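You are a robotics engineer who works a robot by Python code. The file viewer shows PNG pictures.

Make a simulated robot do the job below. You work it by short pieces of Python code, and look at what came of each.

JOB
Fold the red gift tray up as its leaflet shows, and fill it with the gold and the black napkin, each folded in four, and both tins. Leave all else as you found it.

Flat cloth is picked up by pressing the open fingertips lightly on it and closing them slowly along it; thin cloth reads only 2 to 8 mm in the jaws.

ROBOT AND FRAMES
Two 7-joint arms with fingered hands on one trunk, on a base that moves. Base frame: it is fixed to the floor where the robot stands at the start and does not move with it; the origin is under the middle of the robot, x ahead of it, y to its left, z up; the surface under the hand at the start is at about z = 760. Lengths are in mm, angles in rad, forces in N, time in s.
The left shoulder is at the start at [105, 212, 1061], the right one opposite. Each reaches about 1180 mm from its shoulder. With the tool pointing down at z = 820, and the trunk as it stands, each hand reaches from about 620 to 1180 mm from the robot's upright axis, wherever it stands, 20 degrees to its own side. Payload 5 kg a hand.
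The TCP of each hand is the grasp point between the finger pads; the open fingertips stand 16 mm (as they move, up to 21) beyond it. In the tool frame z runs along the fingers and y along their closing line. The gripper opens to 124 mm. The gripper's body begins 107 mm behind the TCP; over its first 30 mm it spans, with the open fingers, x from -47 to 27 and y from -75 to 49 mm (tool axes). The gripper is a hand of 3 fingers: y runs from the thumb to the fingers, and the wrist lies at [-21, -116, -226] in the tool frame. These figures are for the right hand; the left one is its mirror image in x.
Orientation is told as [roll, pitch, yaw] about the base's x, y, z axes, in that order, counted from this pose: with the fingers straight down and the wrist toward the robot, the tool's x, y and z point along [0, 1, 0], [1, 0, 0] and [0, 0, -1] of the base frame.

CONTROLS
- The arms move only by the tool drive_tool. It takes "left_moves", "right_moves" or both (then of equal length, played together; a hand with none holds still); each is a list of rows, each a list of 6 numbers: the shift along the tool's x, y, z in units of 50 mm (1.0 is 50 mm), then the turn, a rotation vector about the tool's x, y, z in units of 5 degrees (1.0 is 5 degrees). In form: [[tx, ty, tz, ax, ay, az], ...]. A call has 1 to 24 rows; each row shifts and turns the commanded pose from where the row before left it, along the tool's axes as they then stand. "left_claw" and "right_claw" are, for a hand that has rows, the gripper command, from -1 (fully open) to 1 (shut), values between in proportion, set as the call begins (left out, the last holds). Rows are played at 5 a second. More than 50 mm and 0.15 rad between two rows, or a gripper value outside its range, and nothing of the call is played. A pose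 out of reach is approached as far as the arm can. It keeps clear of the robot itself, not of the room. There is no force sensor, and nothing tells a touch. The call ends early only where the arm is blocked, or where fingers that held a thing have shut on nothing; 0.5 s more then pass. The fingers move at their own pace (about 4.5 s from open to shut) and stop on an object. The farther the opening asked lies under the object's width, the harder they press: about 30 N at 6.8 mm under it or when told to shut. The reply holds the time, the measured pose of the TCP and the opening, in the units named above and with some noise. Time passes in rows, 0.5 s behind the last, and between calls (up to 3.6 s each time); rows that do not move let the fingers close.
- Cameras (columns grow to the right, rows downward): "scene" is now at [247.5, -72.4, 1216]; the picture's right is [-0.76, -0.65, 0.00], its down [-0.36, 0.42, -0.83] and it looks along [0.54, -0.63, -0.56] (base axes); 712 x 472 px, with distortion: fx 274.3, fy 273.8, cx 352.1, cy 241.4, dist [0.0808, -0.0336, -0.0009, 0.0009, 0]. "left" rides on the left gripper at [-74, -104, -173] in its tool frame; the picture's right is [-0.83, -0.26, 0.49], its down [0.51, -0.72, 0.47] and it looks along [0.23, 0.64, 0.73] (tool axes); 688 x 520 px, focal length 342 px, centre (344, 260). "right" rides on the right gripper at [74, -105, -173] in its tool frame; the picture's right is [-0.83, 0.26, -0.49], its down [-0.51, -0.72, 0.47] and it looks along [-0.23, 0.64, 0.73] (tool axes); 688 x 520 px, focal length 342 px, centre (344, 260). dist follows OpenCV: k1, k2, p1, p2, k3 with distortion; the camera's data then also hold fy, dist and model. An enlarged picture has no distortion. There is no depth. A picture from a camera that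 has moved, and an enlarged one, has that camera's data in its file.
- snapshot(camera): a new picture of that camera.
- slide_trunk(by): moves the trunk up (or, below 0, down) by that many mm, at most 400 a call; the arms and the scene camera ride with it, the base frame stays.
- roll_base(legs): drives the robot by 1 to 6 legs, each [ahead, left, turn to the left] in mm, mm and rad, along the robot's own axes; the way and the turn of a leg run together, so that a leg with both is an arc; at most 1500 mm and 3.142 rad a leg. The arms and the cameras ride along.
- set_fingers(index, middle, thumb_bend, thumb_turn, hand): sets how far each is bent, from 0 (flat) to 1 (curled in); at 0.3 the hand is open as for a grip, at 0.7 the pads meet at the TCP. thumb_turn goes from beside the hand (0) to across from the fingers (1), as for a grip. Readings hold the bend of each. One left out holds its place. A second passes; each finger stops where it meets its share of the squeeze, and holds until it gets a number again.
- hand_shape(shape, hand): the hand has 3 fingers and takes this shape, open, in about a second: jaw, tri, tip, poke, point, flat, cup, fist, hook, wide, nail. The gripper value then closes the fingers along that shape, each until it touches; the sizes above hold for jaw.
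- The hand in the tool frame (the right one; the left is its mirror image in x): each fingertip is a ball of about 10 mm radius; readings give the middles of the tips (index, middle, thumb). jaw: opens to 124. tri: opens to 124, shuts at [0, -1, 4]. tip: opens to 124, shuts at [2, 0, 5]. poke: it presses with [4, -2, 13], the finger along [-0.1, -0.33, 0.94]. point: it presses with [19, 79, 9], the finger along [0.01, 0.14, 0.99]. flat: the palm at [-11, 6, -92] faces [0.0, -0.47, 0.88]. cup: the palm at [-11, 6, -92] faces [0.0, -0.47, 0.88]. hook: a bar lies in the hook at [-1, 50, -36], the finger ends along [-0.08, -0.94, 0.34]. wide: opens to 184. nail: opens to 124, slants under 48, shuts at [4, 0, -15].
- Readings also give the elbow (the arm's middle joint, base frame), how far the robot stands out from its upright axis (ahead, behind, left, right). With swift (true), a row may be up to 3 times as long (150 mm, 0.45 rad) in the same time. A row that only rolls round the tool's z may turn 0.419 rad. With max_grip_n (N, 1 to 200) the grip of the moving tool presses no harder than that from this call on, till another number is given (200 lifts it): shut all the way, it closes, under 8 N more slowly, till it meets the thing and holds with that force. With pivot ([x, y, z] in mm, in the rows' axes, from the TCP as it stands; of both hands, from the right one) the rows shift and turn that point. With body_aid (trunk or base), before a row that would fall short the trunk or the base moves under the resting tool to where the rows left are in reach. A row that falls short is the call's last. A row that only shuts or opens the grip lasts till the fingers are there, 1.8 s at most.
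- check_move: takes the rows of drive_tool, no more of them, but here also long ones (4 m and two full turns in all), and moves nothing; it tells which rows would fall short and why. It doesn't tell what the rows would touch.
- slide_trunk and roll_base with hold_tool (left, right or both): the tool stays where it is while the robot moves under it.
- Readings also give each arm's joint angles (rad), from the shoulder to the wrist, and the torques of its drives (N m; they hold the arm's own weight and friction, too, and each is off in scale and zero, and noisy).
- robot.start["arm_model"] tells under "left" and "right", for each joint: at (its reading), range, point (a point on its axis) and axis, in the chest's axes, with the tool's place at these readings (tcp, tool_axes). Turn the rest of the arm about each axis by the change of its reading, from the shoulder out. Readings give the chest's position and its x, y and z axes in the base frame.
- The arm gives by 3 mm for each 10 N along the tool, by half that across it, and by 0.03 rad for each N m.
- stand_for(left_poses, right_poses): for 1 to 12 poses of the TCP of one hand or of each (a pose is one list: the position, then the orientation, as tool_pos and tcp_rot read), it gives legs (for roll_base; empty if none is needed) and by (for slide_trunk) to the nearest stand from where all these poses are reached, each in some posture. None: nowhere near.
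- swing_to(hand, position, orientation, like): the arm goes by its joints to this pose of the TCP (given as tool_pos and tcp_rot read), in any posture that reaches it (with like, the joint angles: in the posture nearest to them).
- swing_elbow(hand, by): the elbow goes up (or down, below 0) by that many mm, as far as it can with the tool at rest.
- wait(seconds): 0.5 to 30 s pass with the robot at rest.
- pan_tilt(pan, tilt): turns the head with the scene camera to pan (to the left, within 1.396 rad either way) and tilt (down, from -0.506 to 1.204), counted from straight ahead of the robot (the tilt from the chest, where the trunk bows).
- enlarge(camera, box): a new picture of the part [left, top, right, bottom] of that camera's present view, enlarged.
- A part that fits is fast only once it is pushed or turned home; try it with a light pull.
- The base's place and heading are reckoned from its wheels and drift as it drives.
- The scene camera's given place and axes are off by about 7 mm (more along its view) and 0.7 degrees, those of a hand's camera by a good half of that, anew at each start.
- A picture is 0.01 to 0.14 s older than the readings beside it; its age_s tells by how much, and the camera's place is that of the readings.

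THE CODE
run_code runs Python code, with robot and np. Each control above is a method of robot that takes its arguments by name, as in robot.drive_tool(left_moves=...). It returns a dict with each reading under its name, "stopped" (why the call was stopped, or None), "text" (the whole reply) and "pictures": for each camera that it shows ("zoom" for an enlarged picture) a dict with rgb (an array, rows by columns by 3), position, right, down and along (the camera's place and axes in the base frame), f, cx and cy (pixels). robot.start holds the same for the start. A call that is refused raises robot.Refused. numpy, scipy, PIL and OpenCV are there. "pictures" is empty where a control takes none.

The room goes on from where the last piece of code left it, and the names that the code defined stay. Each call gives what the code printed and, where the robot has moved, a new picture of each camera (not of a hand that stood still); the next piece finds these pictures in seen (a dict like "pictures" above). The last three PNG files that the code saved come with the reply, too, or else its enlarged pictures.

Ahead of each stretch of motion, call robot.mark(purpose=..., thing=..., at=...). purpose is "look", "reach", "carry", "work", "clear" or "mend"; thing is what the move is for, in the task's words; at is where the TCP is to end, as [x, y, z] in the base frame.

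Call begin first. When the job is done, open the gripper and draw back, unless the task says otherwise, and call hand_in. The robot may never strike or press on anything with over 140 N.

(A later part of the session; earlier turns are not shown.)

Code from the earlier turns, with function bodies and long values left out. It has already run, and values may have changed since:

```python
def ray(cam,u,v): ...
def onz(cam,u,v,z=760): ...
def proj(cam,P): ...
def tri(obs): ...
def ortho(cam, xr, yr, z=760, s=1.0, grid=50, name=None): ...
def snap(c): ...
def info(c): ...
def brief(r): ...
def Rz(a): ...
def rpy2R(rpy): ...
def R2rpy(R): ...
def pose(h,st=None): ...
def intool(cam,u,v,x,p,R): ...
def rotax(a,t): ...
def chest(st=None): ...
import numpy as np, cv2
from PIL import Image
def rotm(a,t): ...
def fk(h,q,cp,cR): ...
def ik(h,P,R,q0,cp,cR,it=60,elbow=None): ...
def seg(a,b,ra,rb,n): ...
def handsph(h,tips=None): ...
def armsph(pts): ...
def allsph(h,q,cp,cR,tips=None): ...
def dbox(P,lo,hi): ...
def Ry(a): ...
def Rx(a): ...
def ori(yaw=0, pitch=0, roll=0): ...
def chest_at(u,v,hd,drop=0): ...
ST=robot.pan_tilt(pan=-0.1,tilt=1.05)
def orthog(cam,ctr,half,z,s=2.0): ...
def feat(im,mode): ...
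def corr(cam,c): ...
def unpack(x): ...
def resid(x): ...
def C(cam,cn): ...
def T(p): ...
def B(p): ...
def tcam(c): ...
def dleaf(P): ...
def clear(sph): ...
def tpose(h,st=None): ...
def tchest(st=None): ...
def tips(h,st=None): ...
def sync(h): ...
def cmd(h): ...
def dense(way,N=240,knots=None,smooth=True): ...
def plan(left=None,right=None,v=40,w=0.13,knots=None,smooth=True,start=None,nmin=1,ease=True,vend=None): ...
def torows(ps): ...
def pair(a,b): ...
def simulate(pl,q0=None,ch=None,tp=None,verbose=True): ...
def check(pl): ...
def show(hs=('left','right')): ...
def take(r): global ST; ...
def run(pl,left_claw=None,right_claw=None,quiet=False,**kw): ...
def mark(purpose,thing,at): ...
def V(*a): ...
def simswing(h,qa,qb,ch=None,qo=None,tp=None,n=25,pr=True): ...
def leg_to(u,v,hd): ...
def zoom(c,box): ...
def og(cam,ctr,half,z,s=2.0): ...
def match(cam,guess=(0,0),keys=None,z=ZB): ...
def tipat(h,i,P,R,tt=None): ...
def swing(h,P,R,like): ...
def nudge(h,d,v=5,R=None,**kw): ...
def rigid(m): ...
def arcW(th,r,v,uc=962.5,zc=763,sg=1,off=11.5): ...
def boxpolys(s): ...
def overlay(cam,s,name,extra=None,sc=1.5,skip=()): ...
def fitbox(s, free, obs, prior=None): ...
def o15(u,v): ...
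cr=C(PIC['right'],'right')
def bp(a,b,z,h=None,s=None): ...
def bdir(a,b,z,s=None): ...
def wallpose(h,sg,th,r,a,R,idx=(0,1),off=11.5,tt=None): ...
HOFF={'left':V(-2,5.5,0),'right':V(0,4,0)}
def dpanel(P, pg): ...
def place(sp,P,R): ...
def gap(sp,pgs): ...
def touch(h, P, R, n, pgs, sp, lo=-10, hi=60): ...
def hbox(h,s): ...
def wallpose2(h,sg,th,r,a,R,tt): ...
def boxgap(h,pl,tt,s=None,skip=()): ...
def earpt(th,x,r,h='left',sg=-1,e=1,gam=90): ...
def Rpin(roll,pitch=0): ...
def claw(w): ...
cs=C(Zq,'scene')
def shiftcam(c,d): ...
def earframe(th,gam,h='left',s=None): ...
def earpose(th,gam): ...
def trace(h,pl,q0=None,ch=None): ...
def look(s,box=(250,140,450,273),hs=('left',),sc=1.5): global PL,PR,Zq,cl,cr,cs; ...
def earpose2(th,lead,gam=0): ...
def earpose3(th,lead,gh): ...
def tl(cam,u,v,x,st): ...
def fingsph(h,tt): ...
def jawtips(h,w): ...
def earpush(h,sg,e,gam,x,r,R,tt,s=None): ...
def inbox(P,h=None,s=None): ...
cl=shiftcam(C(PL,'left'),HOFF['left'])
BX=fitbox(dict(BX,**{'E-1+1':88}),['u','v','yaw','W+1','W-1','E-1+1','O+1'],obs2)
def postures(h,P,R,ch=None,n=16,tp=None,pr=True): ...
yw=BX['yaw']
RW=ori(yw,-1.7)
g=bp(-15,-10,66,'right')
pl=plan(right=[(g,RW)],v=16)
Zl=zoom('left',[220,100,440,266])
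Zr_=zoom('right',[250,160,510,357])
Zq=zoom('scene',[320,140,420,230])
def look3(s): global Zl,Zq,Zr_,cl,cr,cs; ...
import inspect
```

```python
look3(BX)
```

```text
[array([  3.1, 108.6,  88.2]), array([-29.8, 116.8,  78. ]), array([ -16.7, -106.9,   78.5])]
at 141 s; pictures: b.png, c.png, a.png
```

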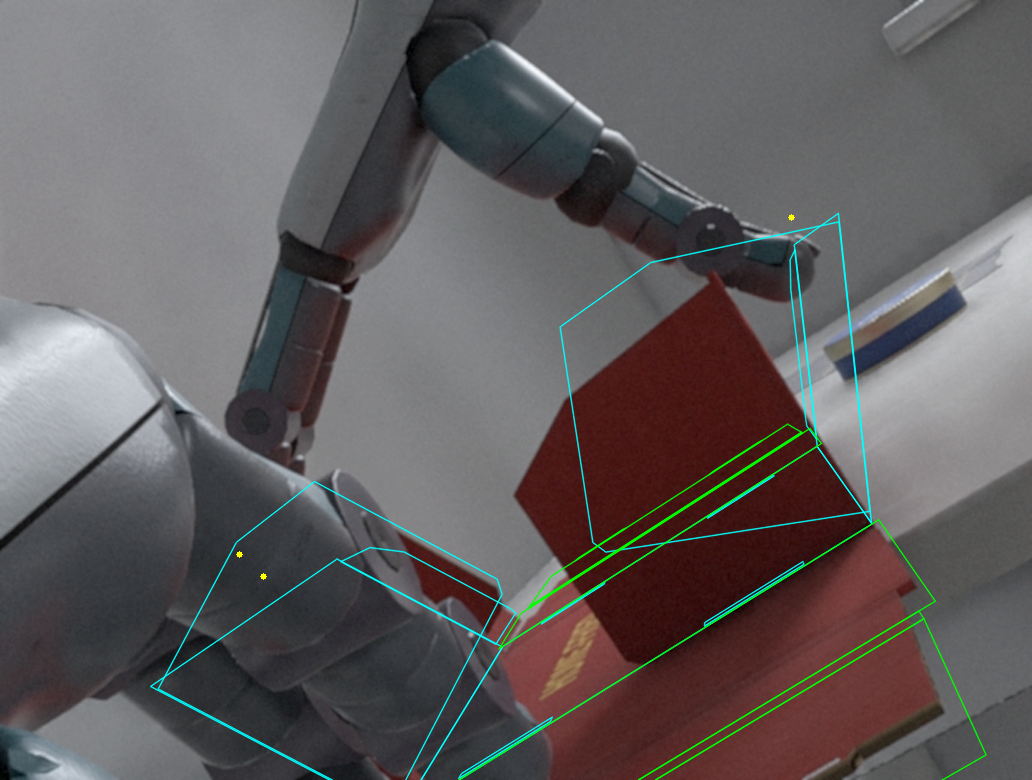

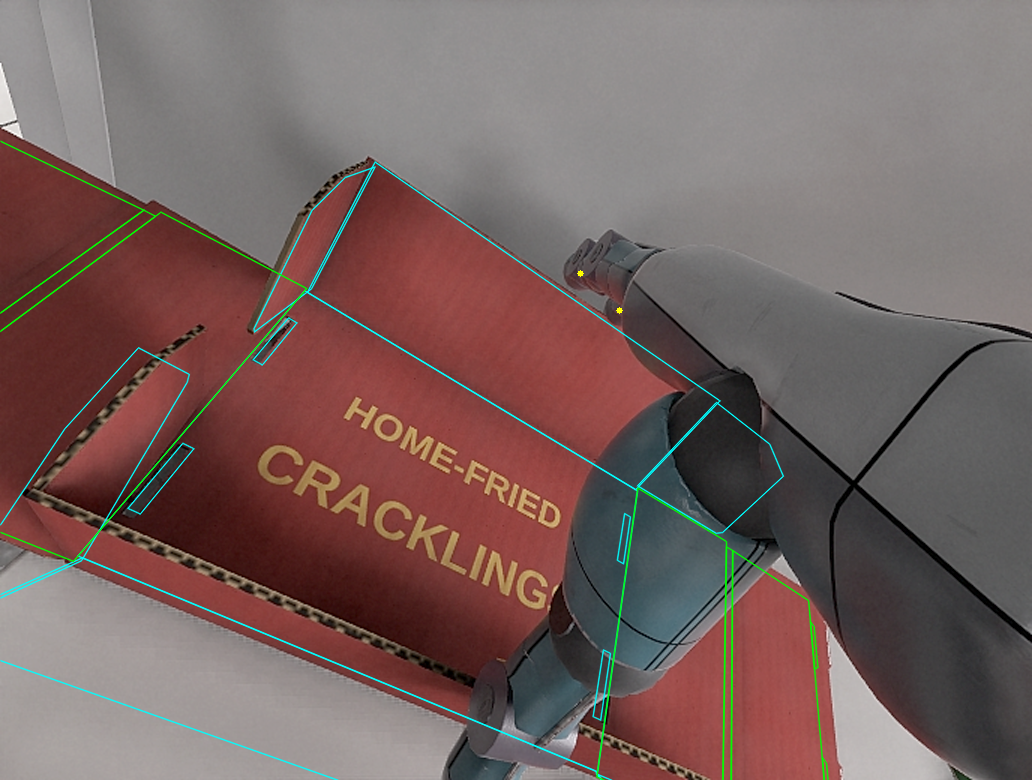

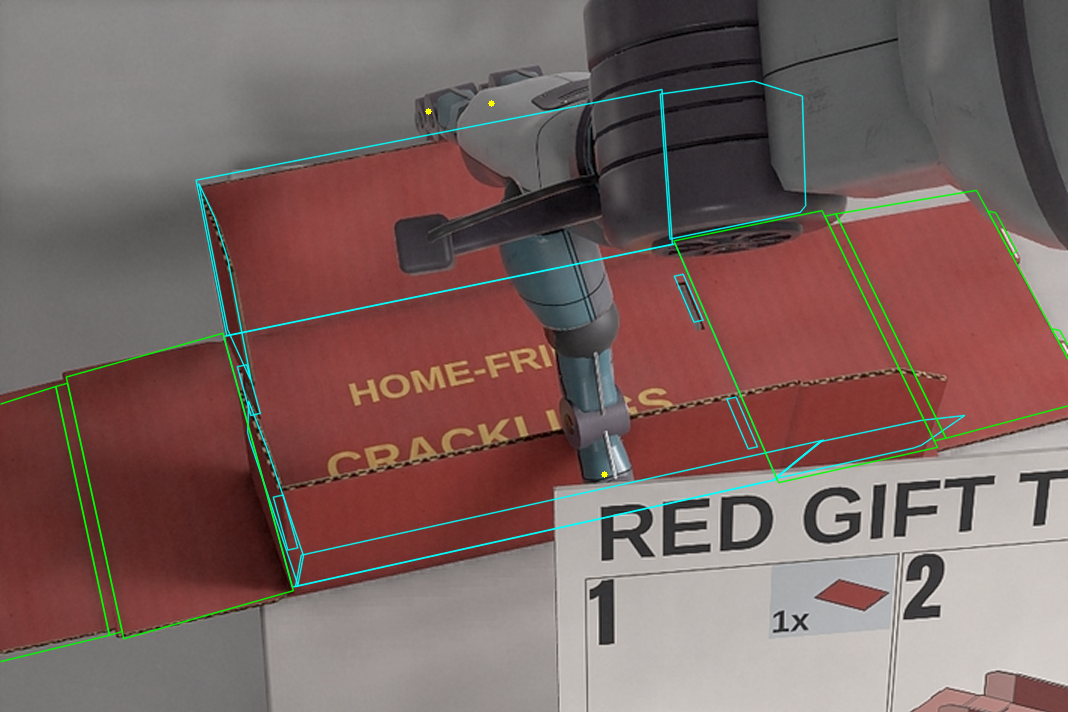

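```python
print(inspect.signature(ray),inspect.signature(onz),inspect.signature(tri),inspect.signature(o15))
def onplane(cam,uv,p0,n):
    d=ray(cam,*uv) if len(inspect.signature(ray).parameters)==3 else ray(cam,uv)
    d=np.array(d).ravel();o=cam['position'];t=((np.array(p0)-o)@n)/(d@n);return o+d*t
for nm,uv,a in (('thumb tip',(788,272),-17),('IP',(710,235),-17),('corner',(715,275),114.5),('hinge',(870,520),114.5),('dot',(791,217),-17),('finger DIP',(258,420),3)):
    print(nm,inbox(onplane(cl,o15(*uv),bp(a,0,0),bdir(1,0,0))).round(1))
print(inbox(cl['position']))
Z=zoom('left',[330,130,420,200]);Image.fromarray(Z['rgb']).save('a.png')
print({k:v for k,v in ST.items() if 'right' in k})
```

```text
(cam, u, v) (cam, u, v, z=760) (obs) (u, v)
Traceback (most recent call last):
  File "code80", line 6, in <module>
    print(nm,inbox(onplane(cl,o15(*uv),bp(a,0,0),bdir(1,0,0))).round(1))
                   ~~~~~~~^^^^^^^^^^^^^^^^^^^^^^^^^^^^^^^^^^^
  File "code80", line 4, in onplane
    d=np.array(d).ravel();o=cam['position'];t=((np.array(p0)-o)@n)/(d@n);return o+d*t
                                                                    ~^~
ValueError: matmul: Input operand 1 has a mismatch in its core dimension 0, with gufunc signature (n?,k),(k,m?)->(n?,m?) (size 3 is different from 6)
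at 141 s; pictures: none, as the robot has not moved
```

```python
def onplane(cam,uv,p0,n):
    o,d=ray(cam,*uv);t=((np.array(p0)-o)@n)/(d@n);return o+d*t
for nm,uv,a in (('thumb tip',(788,272),-17),('IP',(710,235),-17),('corner',(715,275),114.5),('hinge',(870,520),114.5),('dot',(791,217),-17),('finger DIP',(258,420),3)):
    print(nm,inbox(onplane(cl,o15(*uv),bp(a,0,0),bdir(1,0,0))).round(1))
print(inbox(cl['position']))
Z=zoom('left',[330,130,420,200]);Image.fromarray(Z['rgb']).save('a.png')
print({k:v for k,v in ST.items() if 'right' in k})
```

```text
thumb tip [-17.  -97.1  64.3]
IP [-17.  -81.8  88.4]
corner [114.5 -75.4  75.2]
hinge [114.5 -76.6   0.6]
dot [ -17.  -106.9   78.6]
finger DIP [  3.   76.1 120.9]
[541.44205458 -71.82476799  69.96737649]
{'right_tool_pos': [818.2, -401.2, 828.1], 'right_tcp_rot': [-0.003, 0.039, -0.192], 'right_width': 201.6, 'right_shape': 'fingers', 'right_bend': [0.0, 0.02, 0.11, 1.0], 'right_fingertips': [[16.5, 118.0, -29.8], [-16.4, 126.7, -19.8], [-4.0, -96.9, -11.6]], 'right_joint angles': [1.607, 0.62, -2.058, 1.693, 0.637, -0.819, 1.459], 'right_joint torques': [32.99, 4.6, 10.38, -5.21, -0.45, -0.9, 0.55], 'right_elbow': [428.9, -650.0, 1292.0]}
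at 141 s; pictures: a.png
```

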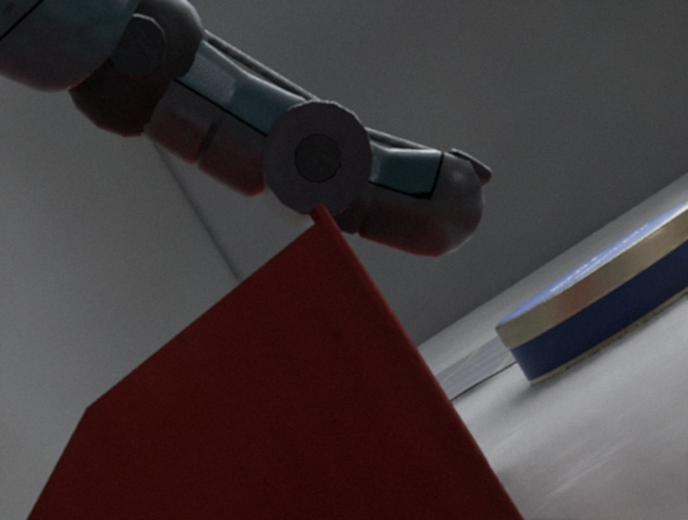

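```python
r=robot.snapshot(camera='right');print({k:v for k,v in r.items() if k!='pictures'})
```

```text
{'stopped': None, 'text': 'taken', 'taken': ''}
at 141 s; pictures: none, as the robot has not moved
```

```python
mark('reach','long walls of the red gift tray',bp(-15,0,68,'right'))
take(robot.set_fingers(hand='right',middle=0.0));show(('right',))
print([inbox(t,'right').round(1) for t in tips('right')],inbox(tpose('right')[0],'right').round(1),inbox(cmd('right')[0],'right').round(1))
```

```text
right tcp [ 903.6 -107.1  824.3] off cmd [-0.3  0.3  0.8] [-0.3  0.3 -0.1] w 194.0 fingers bend [0.0, 0.01, 0.18, 1.0]
   tips [[1018.7, -72.6, 849.9], [1036.1, -103.3, 842.8], [818.2, -128.6, 832.9]] tool [[16.5, 118.0, -29.8], [-16.4, 130.8, -23.0], [-8.3, -88.0, -5.5]]
   q [1.6, 0.62, -2.06, 1.69, 0.62, -0.82, 1.46] tq [36.8, 2.6, 17.3, -2.2, -0.7, -0.2, 0.8] elbow [ 618. -472. 1290.] {'leaf': 60, 'table': 62, 'wall': 53}
t 142.2 between arms 273 stopped None
[array([  1.7, 108.8,  84.9]), array([-31.2, 121.3,  77.8]), array([-22.8, -98. ,  67.9])] [-14.7 -10.2  59.3] [-15.  -10.   58.5]
at 142 s; pictures: scene
```

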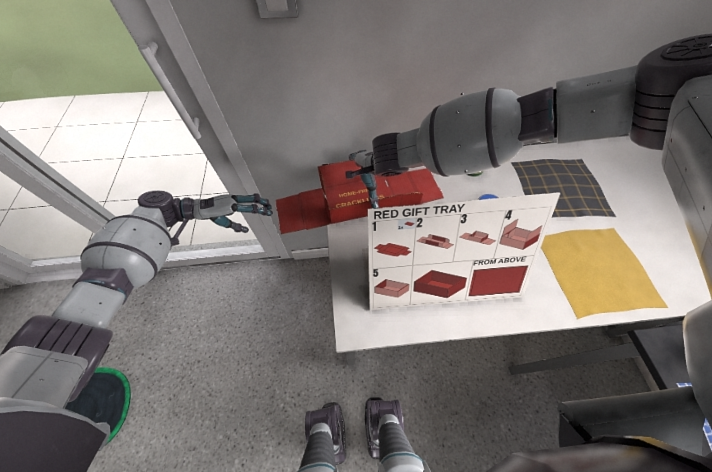

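```python
p,R=cmd('right')
P1=p+bdir(0,7,1.5);R1=ori(yw,-5.2)
pl=plan(right=[(P1,R1)],v=4,ease=False);run(pl)
print([inbox(t,'right').round(1) for t in tips('right')])
mark('work','long walls of the red gift tray',P1)
take(robot.set_fingers(hand='right',middle=0.15));show(('right',))
take(robot.wait(seconds=0.5));show(('right',))
look3(dict(BX,**{'W+1':88,'W-1':90}))
```

```text
right tcp [ 910.2 -106.1  825.4] off cmd [-0.6  0.1  0.4] [ 0.1 -0.2 -0.2] w 193.6 fingers bend [0.0, 0.01, 0.19, 1.0]
   tips [[1027.3, -71.7, 845.3], [1043.5, -102.5, 836.9], [826.6, -128.3, 838.7]] tool [[16.5, 118.8, -30.3], [-16.4, 130.8, -23.0], [-9.3, -86.8, -5.8]]
   q [1.64, 0.59, -2.09, 1.65, 0.74, -0.78, 1.4] tq [38.5, 2.1, 16.5, -3.5, -0.4, -0.2, 0.7] elbow [ 628. -460. 1302.] {'leaf': 74, 'table': 65, 'wall': 46}
t 143.2 between arms 273 stopped None
[array([  1.4, 117.4,  80.3]), array([-31.5, 128.7,  71.9]), array([-23.9, -89.6,  73.7])]
right tcp [ 911.  -105.7  826.2] off cmd [0.2 0.5 1.2] [ 0.1 -0.6 -0.1] w 193.6 fingers bend [0.0, 0.03, 0.19, 1.0]
   tips [[1028.0, -71.2, 846.9], [1038.2, -102.3, 835.0], [827.3, -127.9, 838.9]] tool [[16.5, 118.8, -30.3], [-15.7, 125.1, -18.9], [-9.3, -86.8, -5.8]]
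   q [1.63, 0.59, -2.08, 1.65, 0.73, -0.79, 1.41] tq [37.0, 3.6, 15.9, -2.7, -0.0, -0.2, 0.9] elbow [ 628. -460. 1301.] {'leaf': 74, 'table': 64, 'wall': 51}
t 144.2 between arms 273 stopped None
right tcp [ 911.  -105.6  826.2] off cmd [0.2 0.6 1.2] [ 0.1 -0.6 -0.1] w 193.6 fingers bend [0.0, 0.03, 0.19, 1.0]
   tips [[1028.0, -71.1, 846.9], [1038.1, -102.2, 835.0], [827.3, -127.8, 838.9]] tool [[16.5, 118.8, -30.3], [-15.7, 125.1, -18.9], [-9.3, -86.8, -5.8]]
   q [1.63, 0.59, -2.08, 1.65, 0.73, -0.79, 1.41] tq [36.9, 3.4, 14.8, -2.3, 0.0, 0.2, 0.9] elbow [ 627. -460. 1301.] {'leaf': 74, 'table': 64, 'wall': 51}
t 144.7 between arms 273 stopped None
[array([  1.8, 118.1,  81.9]), array([-30.4, 123.4,  70. ]), array([-23.5, -88.8,  73.9])]
at 145 s; pictures: scene, right, b.png, c.png, a.png
```

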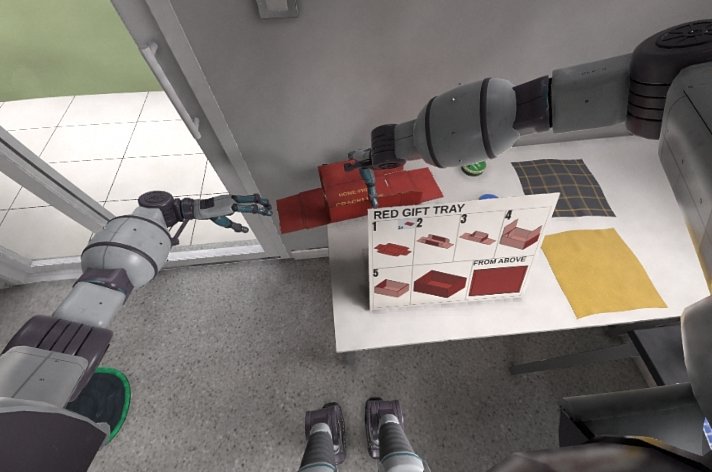

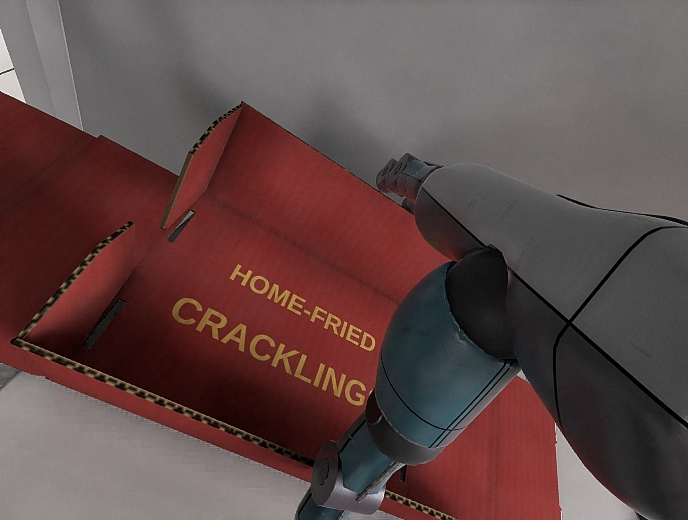

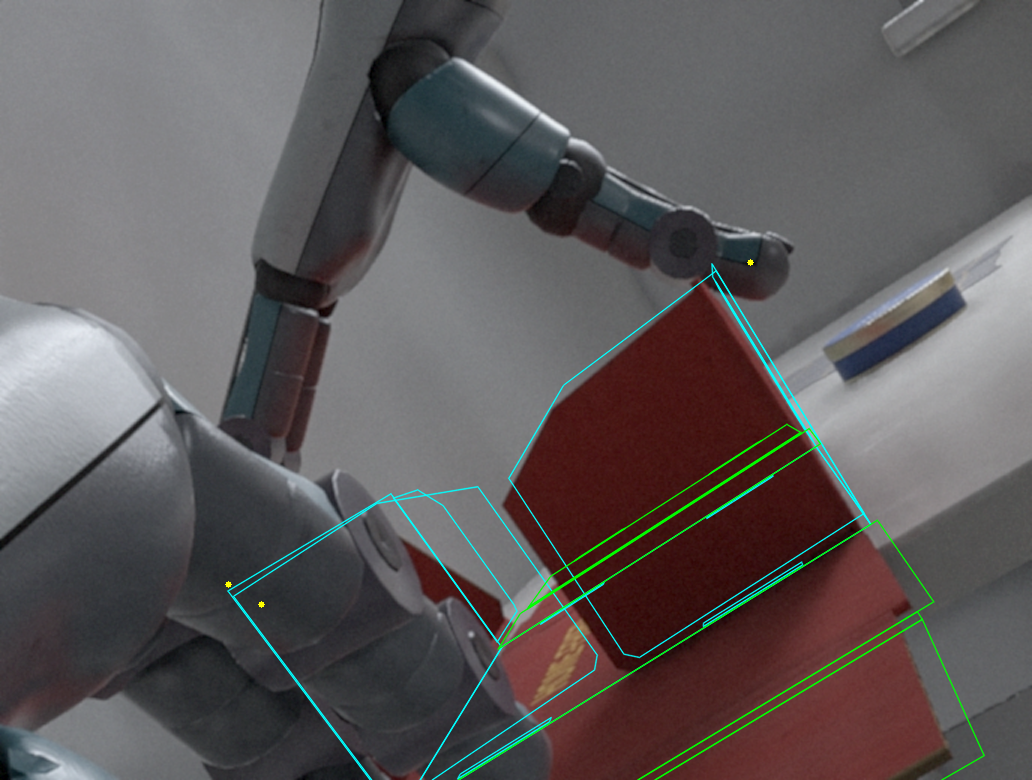

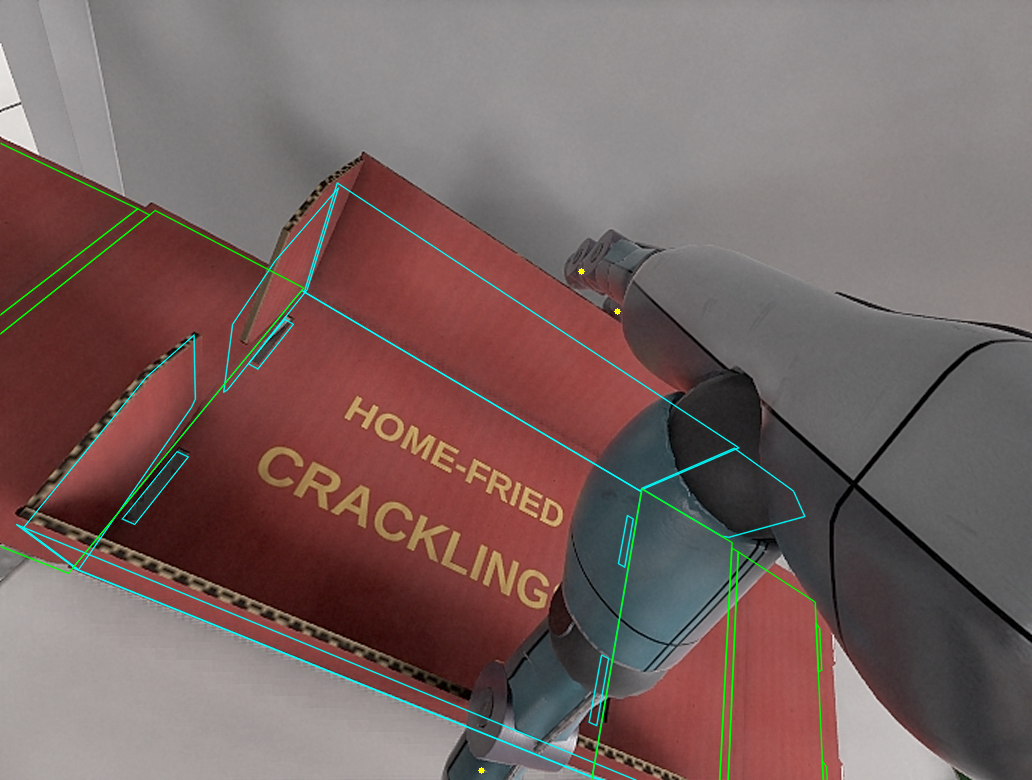

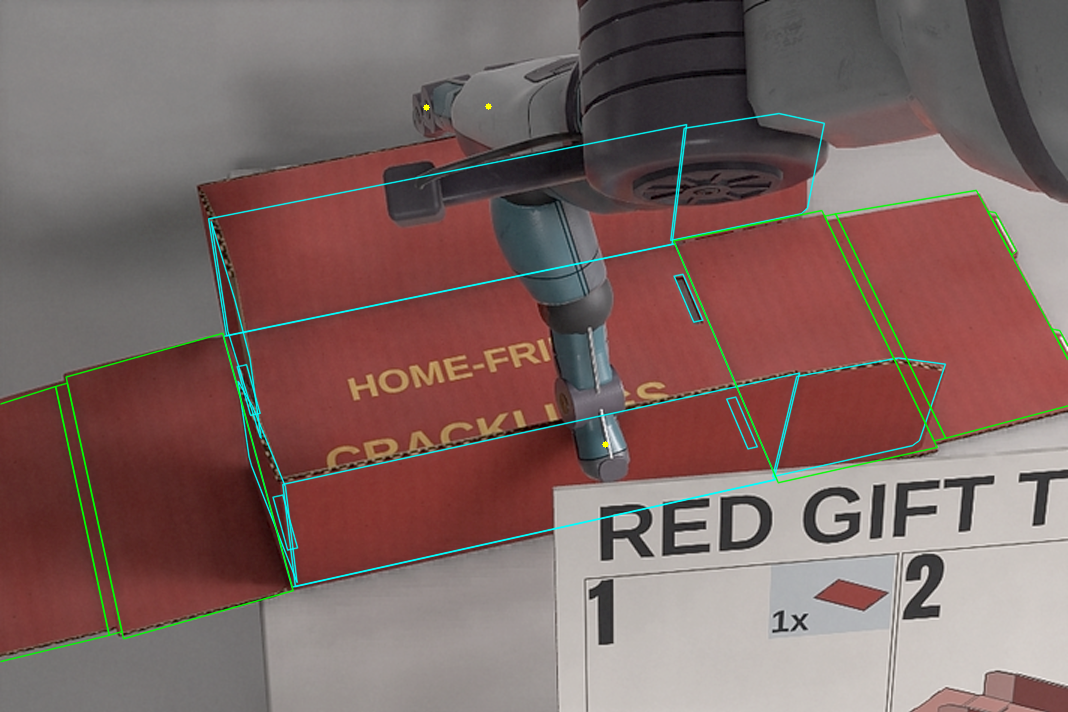

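```python
def rotabout(P,R,c,axis,deg):
    from scipy.spatial.transform import Rotation as Ro
    Q=Ro.from_rotvec(np.array(axis)/np.linalg.norm(axis)*np.radians(deg)).as_matrix();return c+Q@(P-c),Q@R
p,R=cmd('right');c=bp(-20,-78,77,'right');ax=bdir(1,0,0)
P2,R2=rotabout(p,R,c,ax,-4);print(inbox(P2,'right'),np.round(R2-ori(yw,-1.2),3).max())
mark('work','long walls of the red gift tray',P2)
ways=[rotabout(p,R,c,ax,-d) for d in np.linspace(0.4,4,10)]
pl=plan(right=[(P2,R2)],v=0.6,ease=False);print(len(pl['right']))
run(pl,max_grip_n=12)
take(robot.wait(seconds=0.5));show(('right',))
look3(dict(BX,**{'W+1':80,'W-1':90}))
```

```text
[-15.          -1.99683618  65.27314668] 0.0
10
right tcp [ 912.  -105.6  830.7] off cmd [0.2 0.5 0.4] [-0.1 -0.1 -0.1] w 192.4 fingers bend [0.0, 0.06, 0.2, 1.0]
   tips [[1027.5, -71.1, 858.7], [1032.6, -103.2, 842.5], [828.5, -127.6, 837.3]] tool [[16.5, 118.8, -30.3], [-15.9, 119.3, -14.0], [-9.1, -86.0, -4.9]]
   q [1.61, 0.62, -2.06, 1.69, 0.62, -0.81, 1.48] tq [38.1, 2.2, 17.4, -2.5, -0.5, 0.1, 0.9] elbow [ 621. -470. 1294.] {'leaf': 66, 'table': 66, 'wall': 57}
t 146.9 between arms 273 stopped None
right tcp [ 912.2 -105.3  831. ] off cmd [0.4 0.8 0.7] [-0.1 -0.2 -0.1] w 192.4 fingers bend [0.0, 0.07, 0.2, 1.0]
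   tips [[1027.7, -70.9, 859.2], [1031.0, -103.3, 841.2], [828.7, -127.3, 837.4]] tool [[16.5, 118.8, -30.3], [-16.0, 117.5, -12.2], [-9.1, -86.0, -4.9]]
   q [1.61, 0.62, -2.06, 1.69, 0.61, -0.81, 1.48] tq [36.3, 3.5, 17.5, -2.0, -0.4, -0.1, 0.9] elbow [ 621. -470. 1294.] {'leaf': 66, 'table': 66, 'wall': 58}
t 147.4 between arms 273 stopped None
[array([  2.1, 117.9,  94.2]), array([-30.4, 116.2,  76.2]), array([-23.2, -87.4,  72.4])]
at 147 s; pictures: scene, right, b.png, c.png, a.png
```

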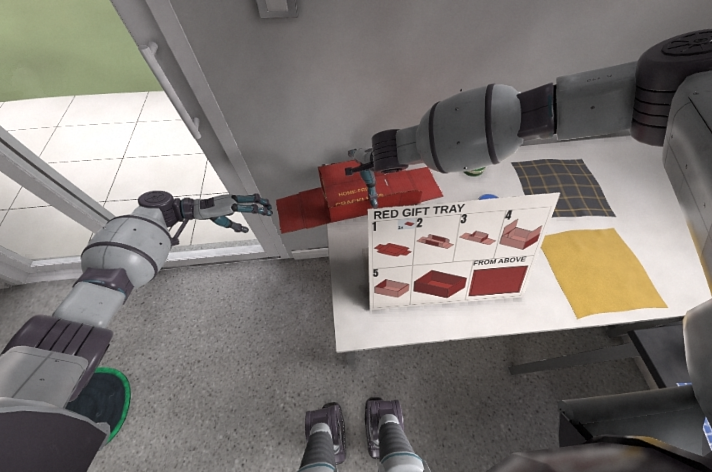

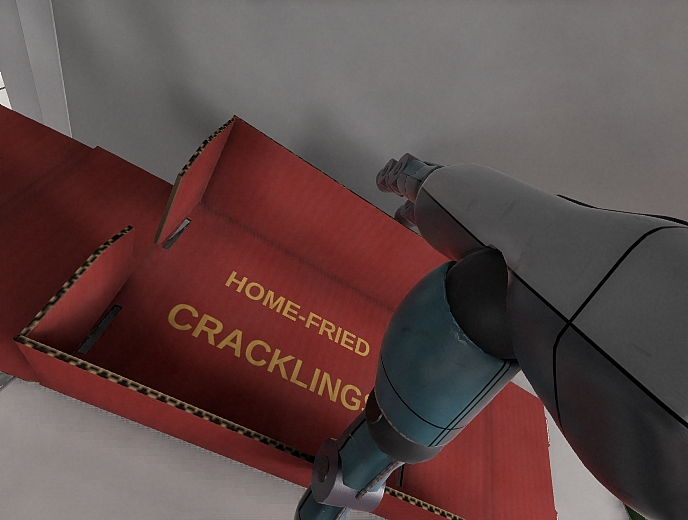

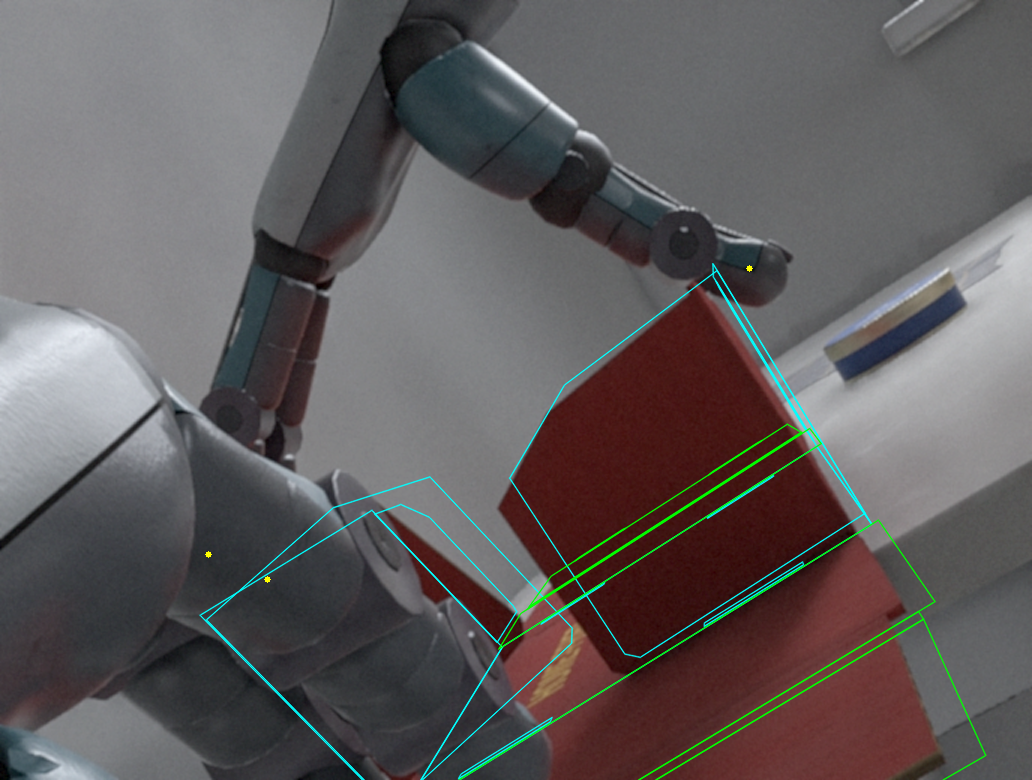

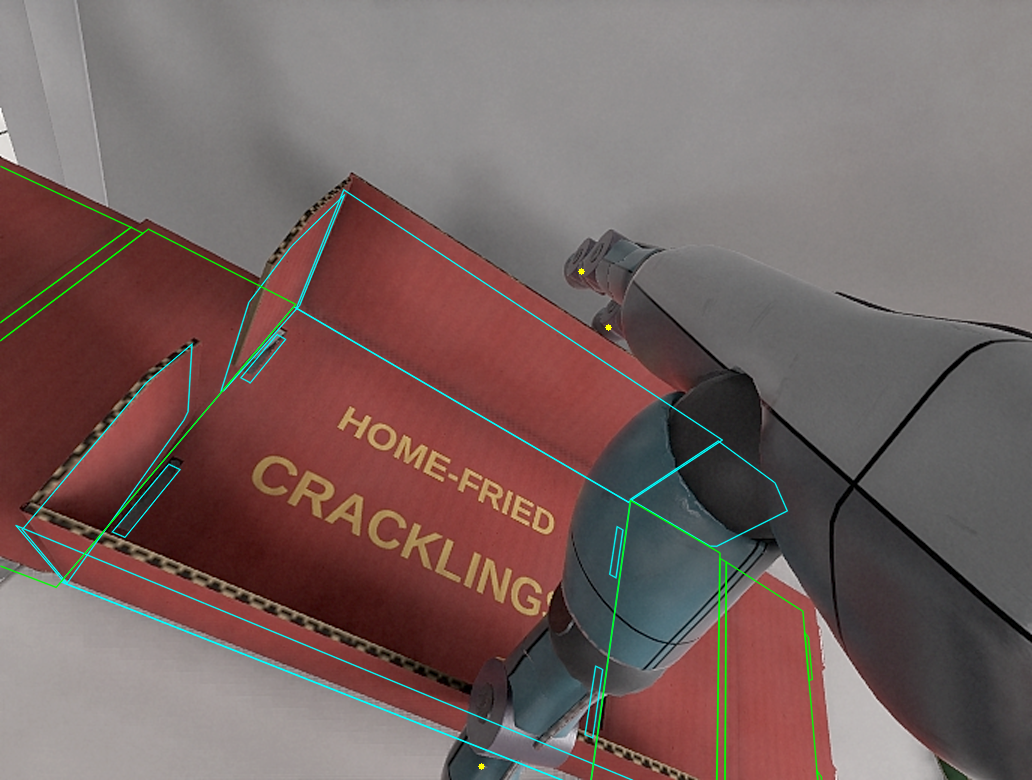

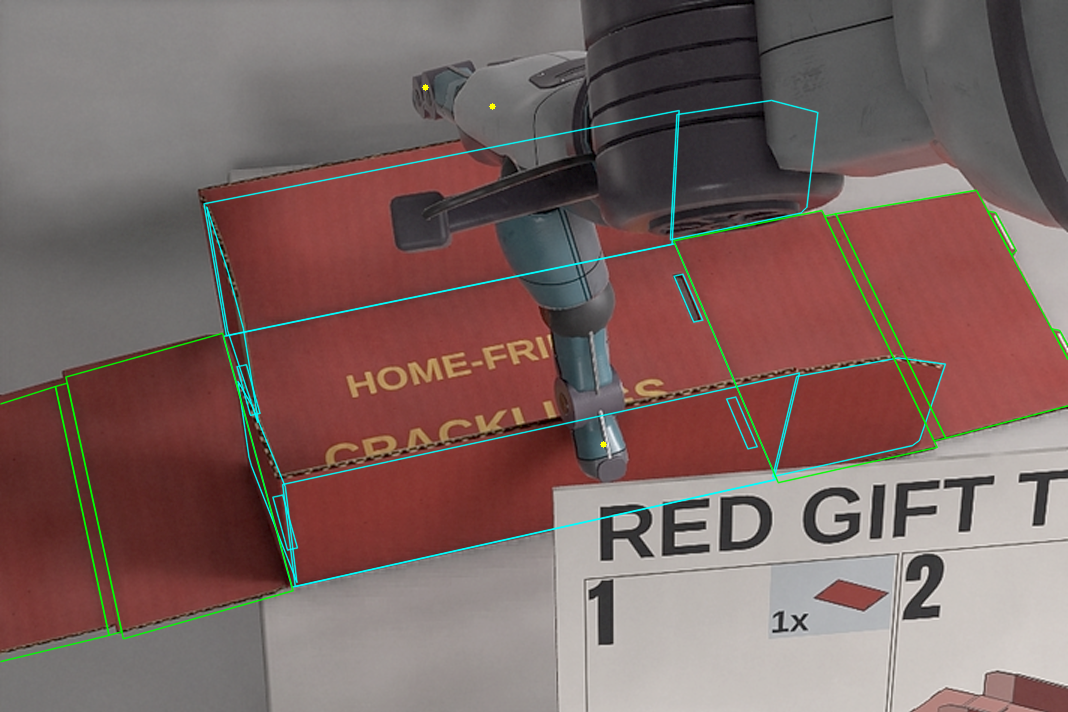

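```python
take(robot.set_fingers(hand='right',middle=0.21));show(('right',))
print([inbox(t,'right').round(1) for t in tips('right')])
p,R=cmd('right');c=bp(-20,-76,77,'right')
P2,R2=rotabout(p,R,c,ax,-1.6)
pl=plan(right=[(P2,R2)],v=0.5,ease=False);print(len(pl['right']))
run(pl)
BX['u']+=2.5;BX['v']+=0.5
look3(dict(BX,**{'W+1':85,'W-1':90}))
```

```text
right tcp [ 911.9 -105.4  830.8] off cmd [0.  0.7 0.5] [-0.1 -0.2 -0.1] w 191.6 fingers bend [0.0, 0.1, 0.21, 1.0]
   tips [[1027.3, -71.0, 859.0], [1027.1, -103.7, 837.1], [829.5, -127.4, 837.3]] tool [[16.5, 118.8, -30.3], [-15.8, 114.0, -8.2], [-9.2, -84.8, -5.0]]
   q [1.61, 0.62, -2.06, 1.69, 0.61, -0.81, 1.48] tq [36.5, 2.1, 15.6, -2.6, -0.4, -0.0, 0.7] elbow [ 621. -470. 1294.] {'leaf': 65, 'table': 66, 'wall': 62}
t 148.4 between arms 273 stopped None
[array([  2.1, 117.5,  94. ]), array([-30.3, 112.3,  72.1]), array([-23.4, -86.6,  72.3])]
6
right tcp [ 912.3 -105.8  832.4] off cmd [0.2 0.3 0.1] [ 0. -0. -0.] w 191.0 fingers bend [0.0, 0.12, 0.21, 1.0]
   tips [[1027.0, -71.4, 863.5], [1022.6, -105.2, 837.7], [829.6, -127.8, 835.7]] tool [[16.5, 118.8, -30.3], [-16.2, 109.1, -4.5], [-9.1, -85.1, -3.9]]
   q [1.6, 0.63, -2.05, 1.7, 0.57, -0.81, 1.5] tq [38.7, 3.7, 16.8, -1.6, -0.6, -0.1, 0.9] elbow [ 618. -474. 1291.] {'leaf': 62, 'table': 65, 'wall': 62}
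t 149.8 between arms 273 stopped None
[array([  1.6, 114.6,  98.5]), array([-31.1, 105.1,  72.7]), array([-23.9, -89.1,  70.7])]
at 150 s; pictures: scene, b.png, c.png, a.png
```

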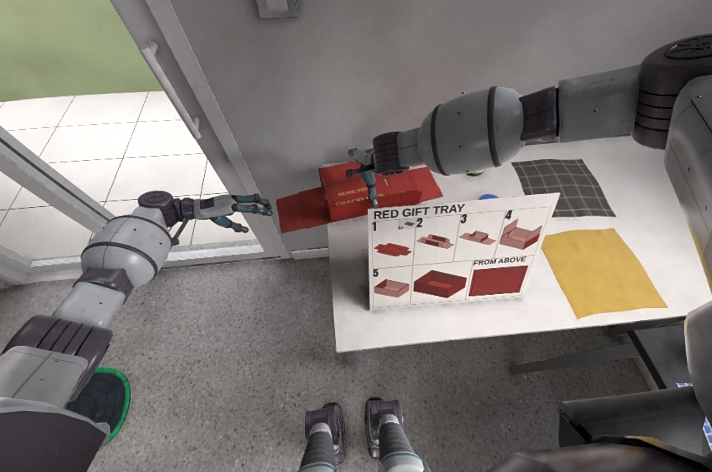

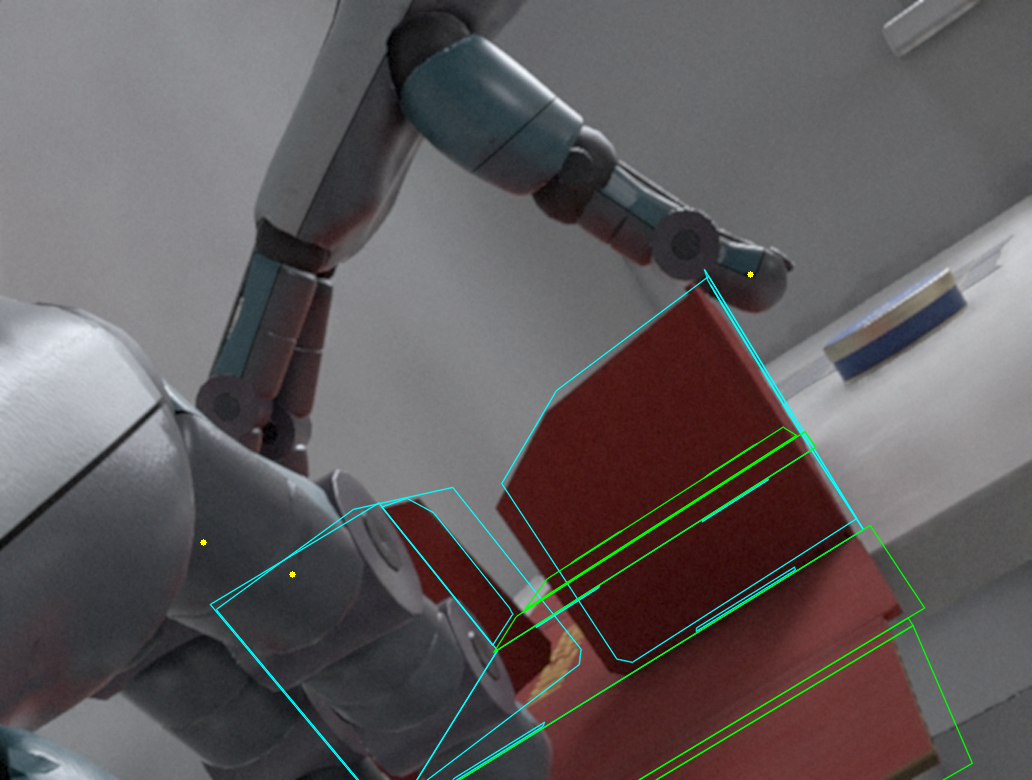

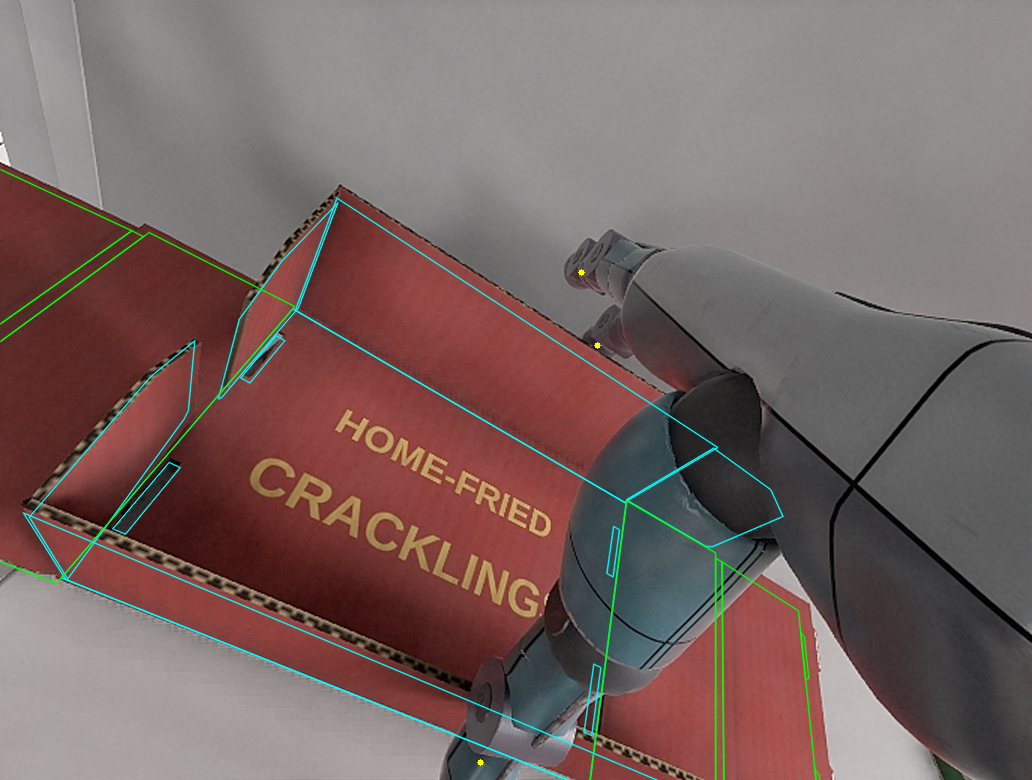

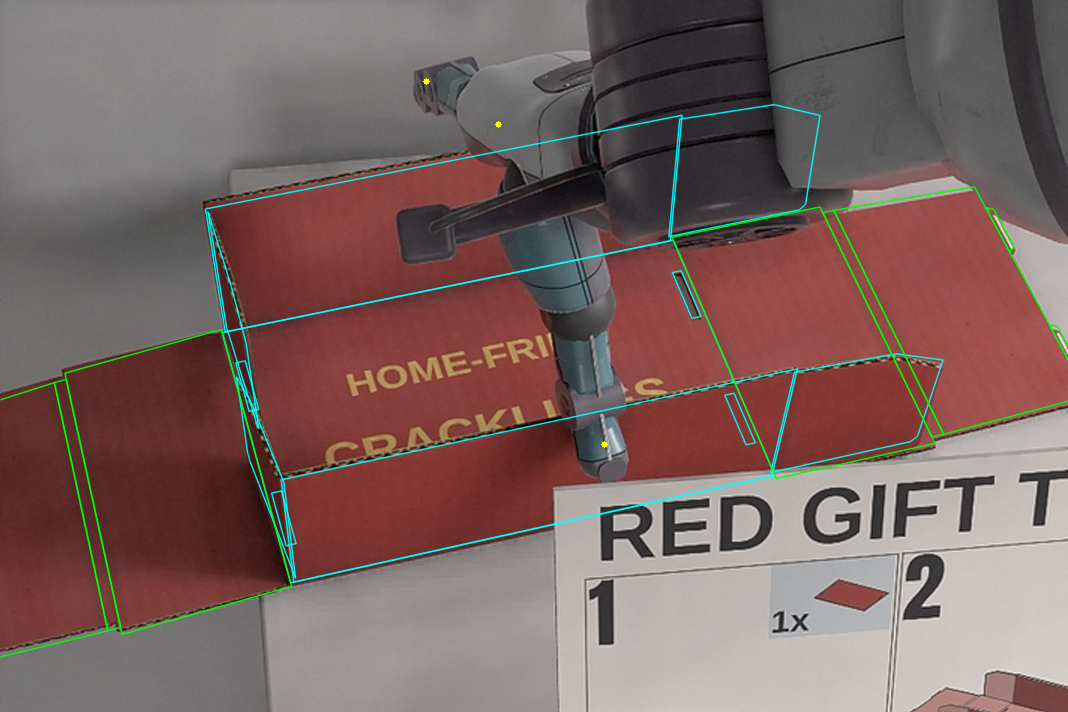

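```python
take(robot.set_fingers(hand='right',index=0.2));show(('right',))
print([inbox(t,'right').round(1) for t in tips('right')])
take(robot.wait(seconds=1.0));show(('right',))
look3(dict(BX,**{'W+1':88,'W-1':90}))
```

```text
right tcp [ 912.  -106.1  832.3] off cmd [-0.1 -0.  -0. ] [ 0.  -0.  -0.1] w 180.2 fingers bend [0.06, 0.14, 0.21, 1.0]
   tips [[1018.9, -77.3, 853.3], [1019.0, -105.8, 836.6], [829.7, -125.6, 835.7]] tool [[12.3, 110.2, -20.2], [-15.9, 105.8, -3.6], [-6.8, -84.3, -4.0]]
   q [1.6, 0.63, -2.05, 1.7, 0.57, -0.81, 1.5] tq [38.0, 2.2, 15.8, -3.1, -0.6, -0.2, 0.8] elbow [ 617. -475. 1291.] {'leaf': 62, 'table': 65, 'wall': 70}
t 150.9 between arms 273 stopped None
[array([ -3. , 105.7,  88.3]), array([-31.2, 101.4,  71.6]), array([-21.8, -88.7,  70.7])]
right tcp [ 912.3 -106.   832.4] off cmd [0.2 0.1 0.1] [ 0.  -0.  -0.1] w 178.4 fingers bend [0.07, 0.14, 0.19, 1.0]
   tips [[1017.3, -78.0, 851.9], [1019.2, -105.7, 836.7], [830.0, -125.5, 835.8]] tool [[11.8, 108.2, -18.7], [-15.9, 105.8, -3.6], [-6.8, -84.3, -4.0]]
   q [1.6, 0.63, -2.05, 1.7, 0.57, -0.81, 1.5] tq [37.9, 3.4, 16.9, -2.0, -0.6, -0.1, 0.8] elbow [ 617. -475. 1291.] {'leaf': 62, 'table': 65, 'wall': 70}
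t 151.9 between arms 273 stopped None
[array([ -3.4, 104. ,  86.9]), array([-31.1, 101.7,  71.7]), array([-21.8, -88.4,  70.8])]
at 152 s; pictures: scene, right, b.png, c.png, a.png
```

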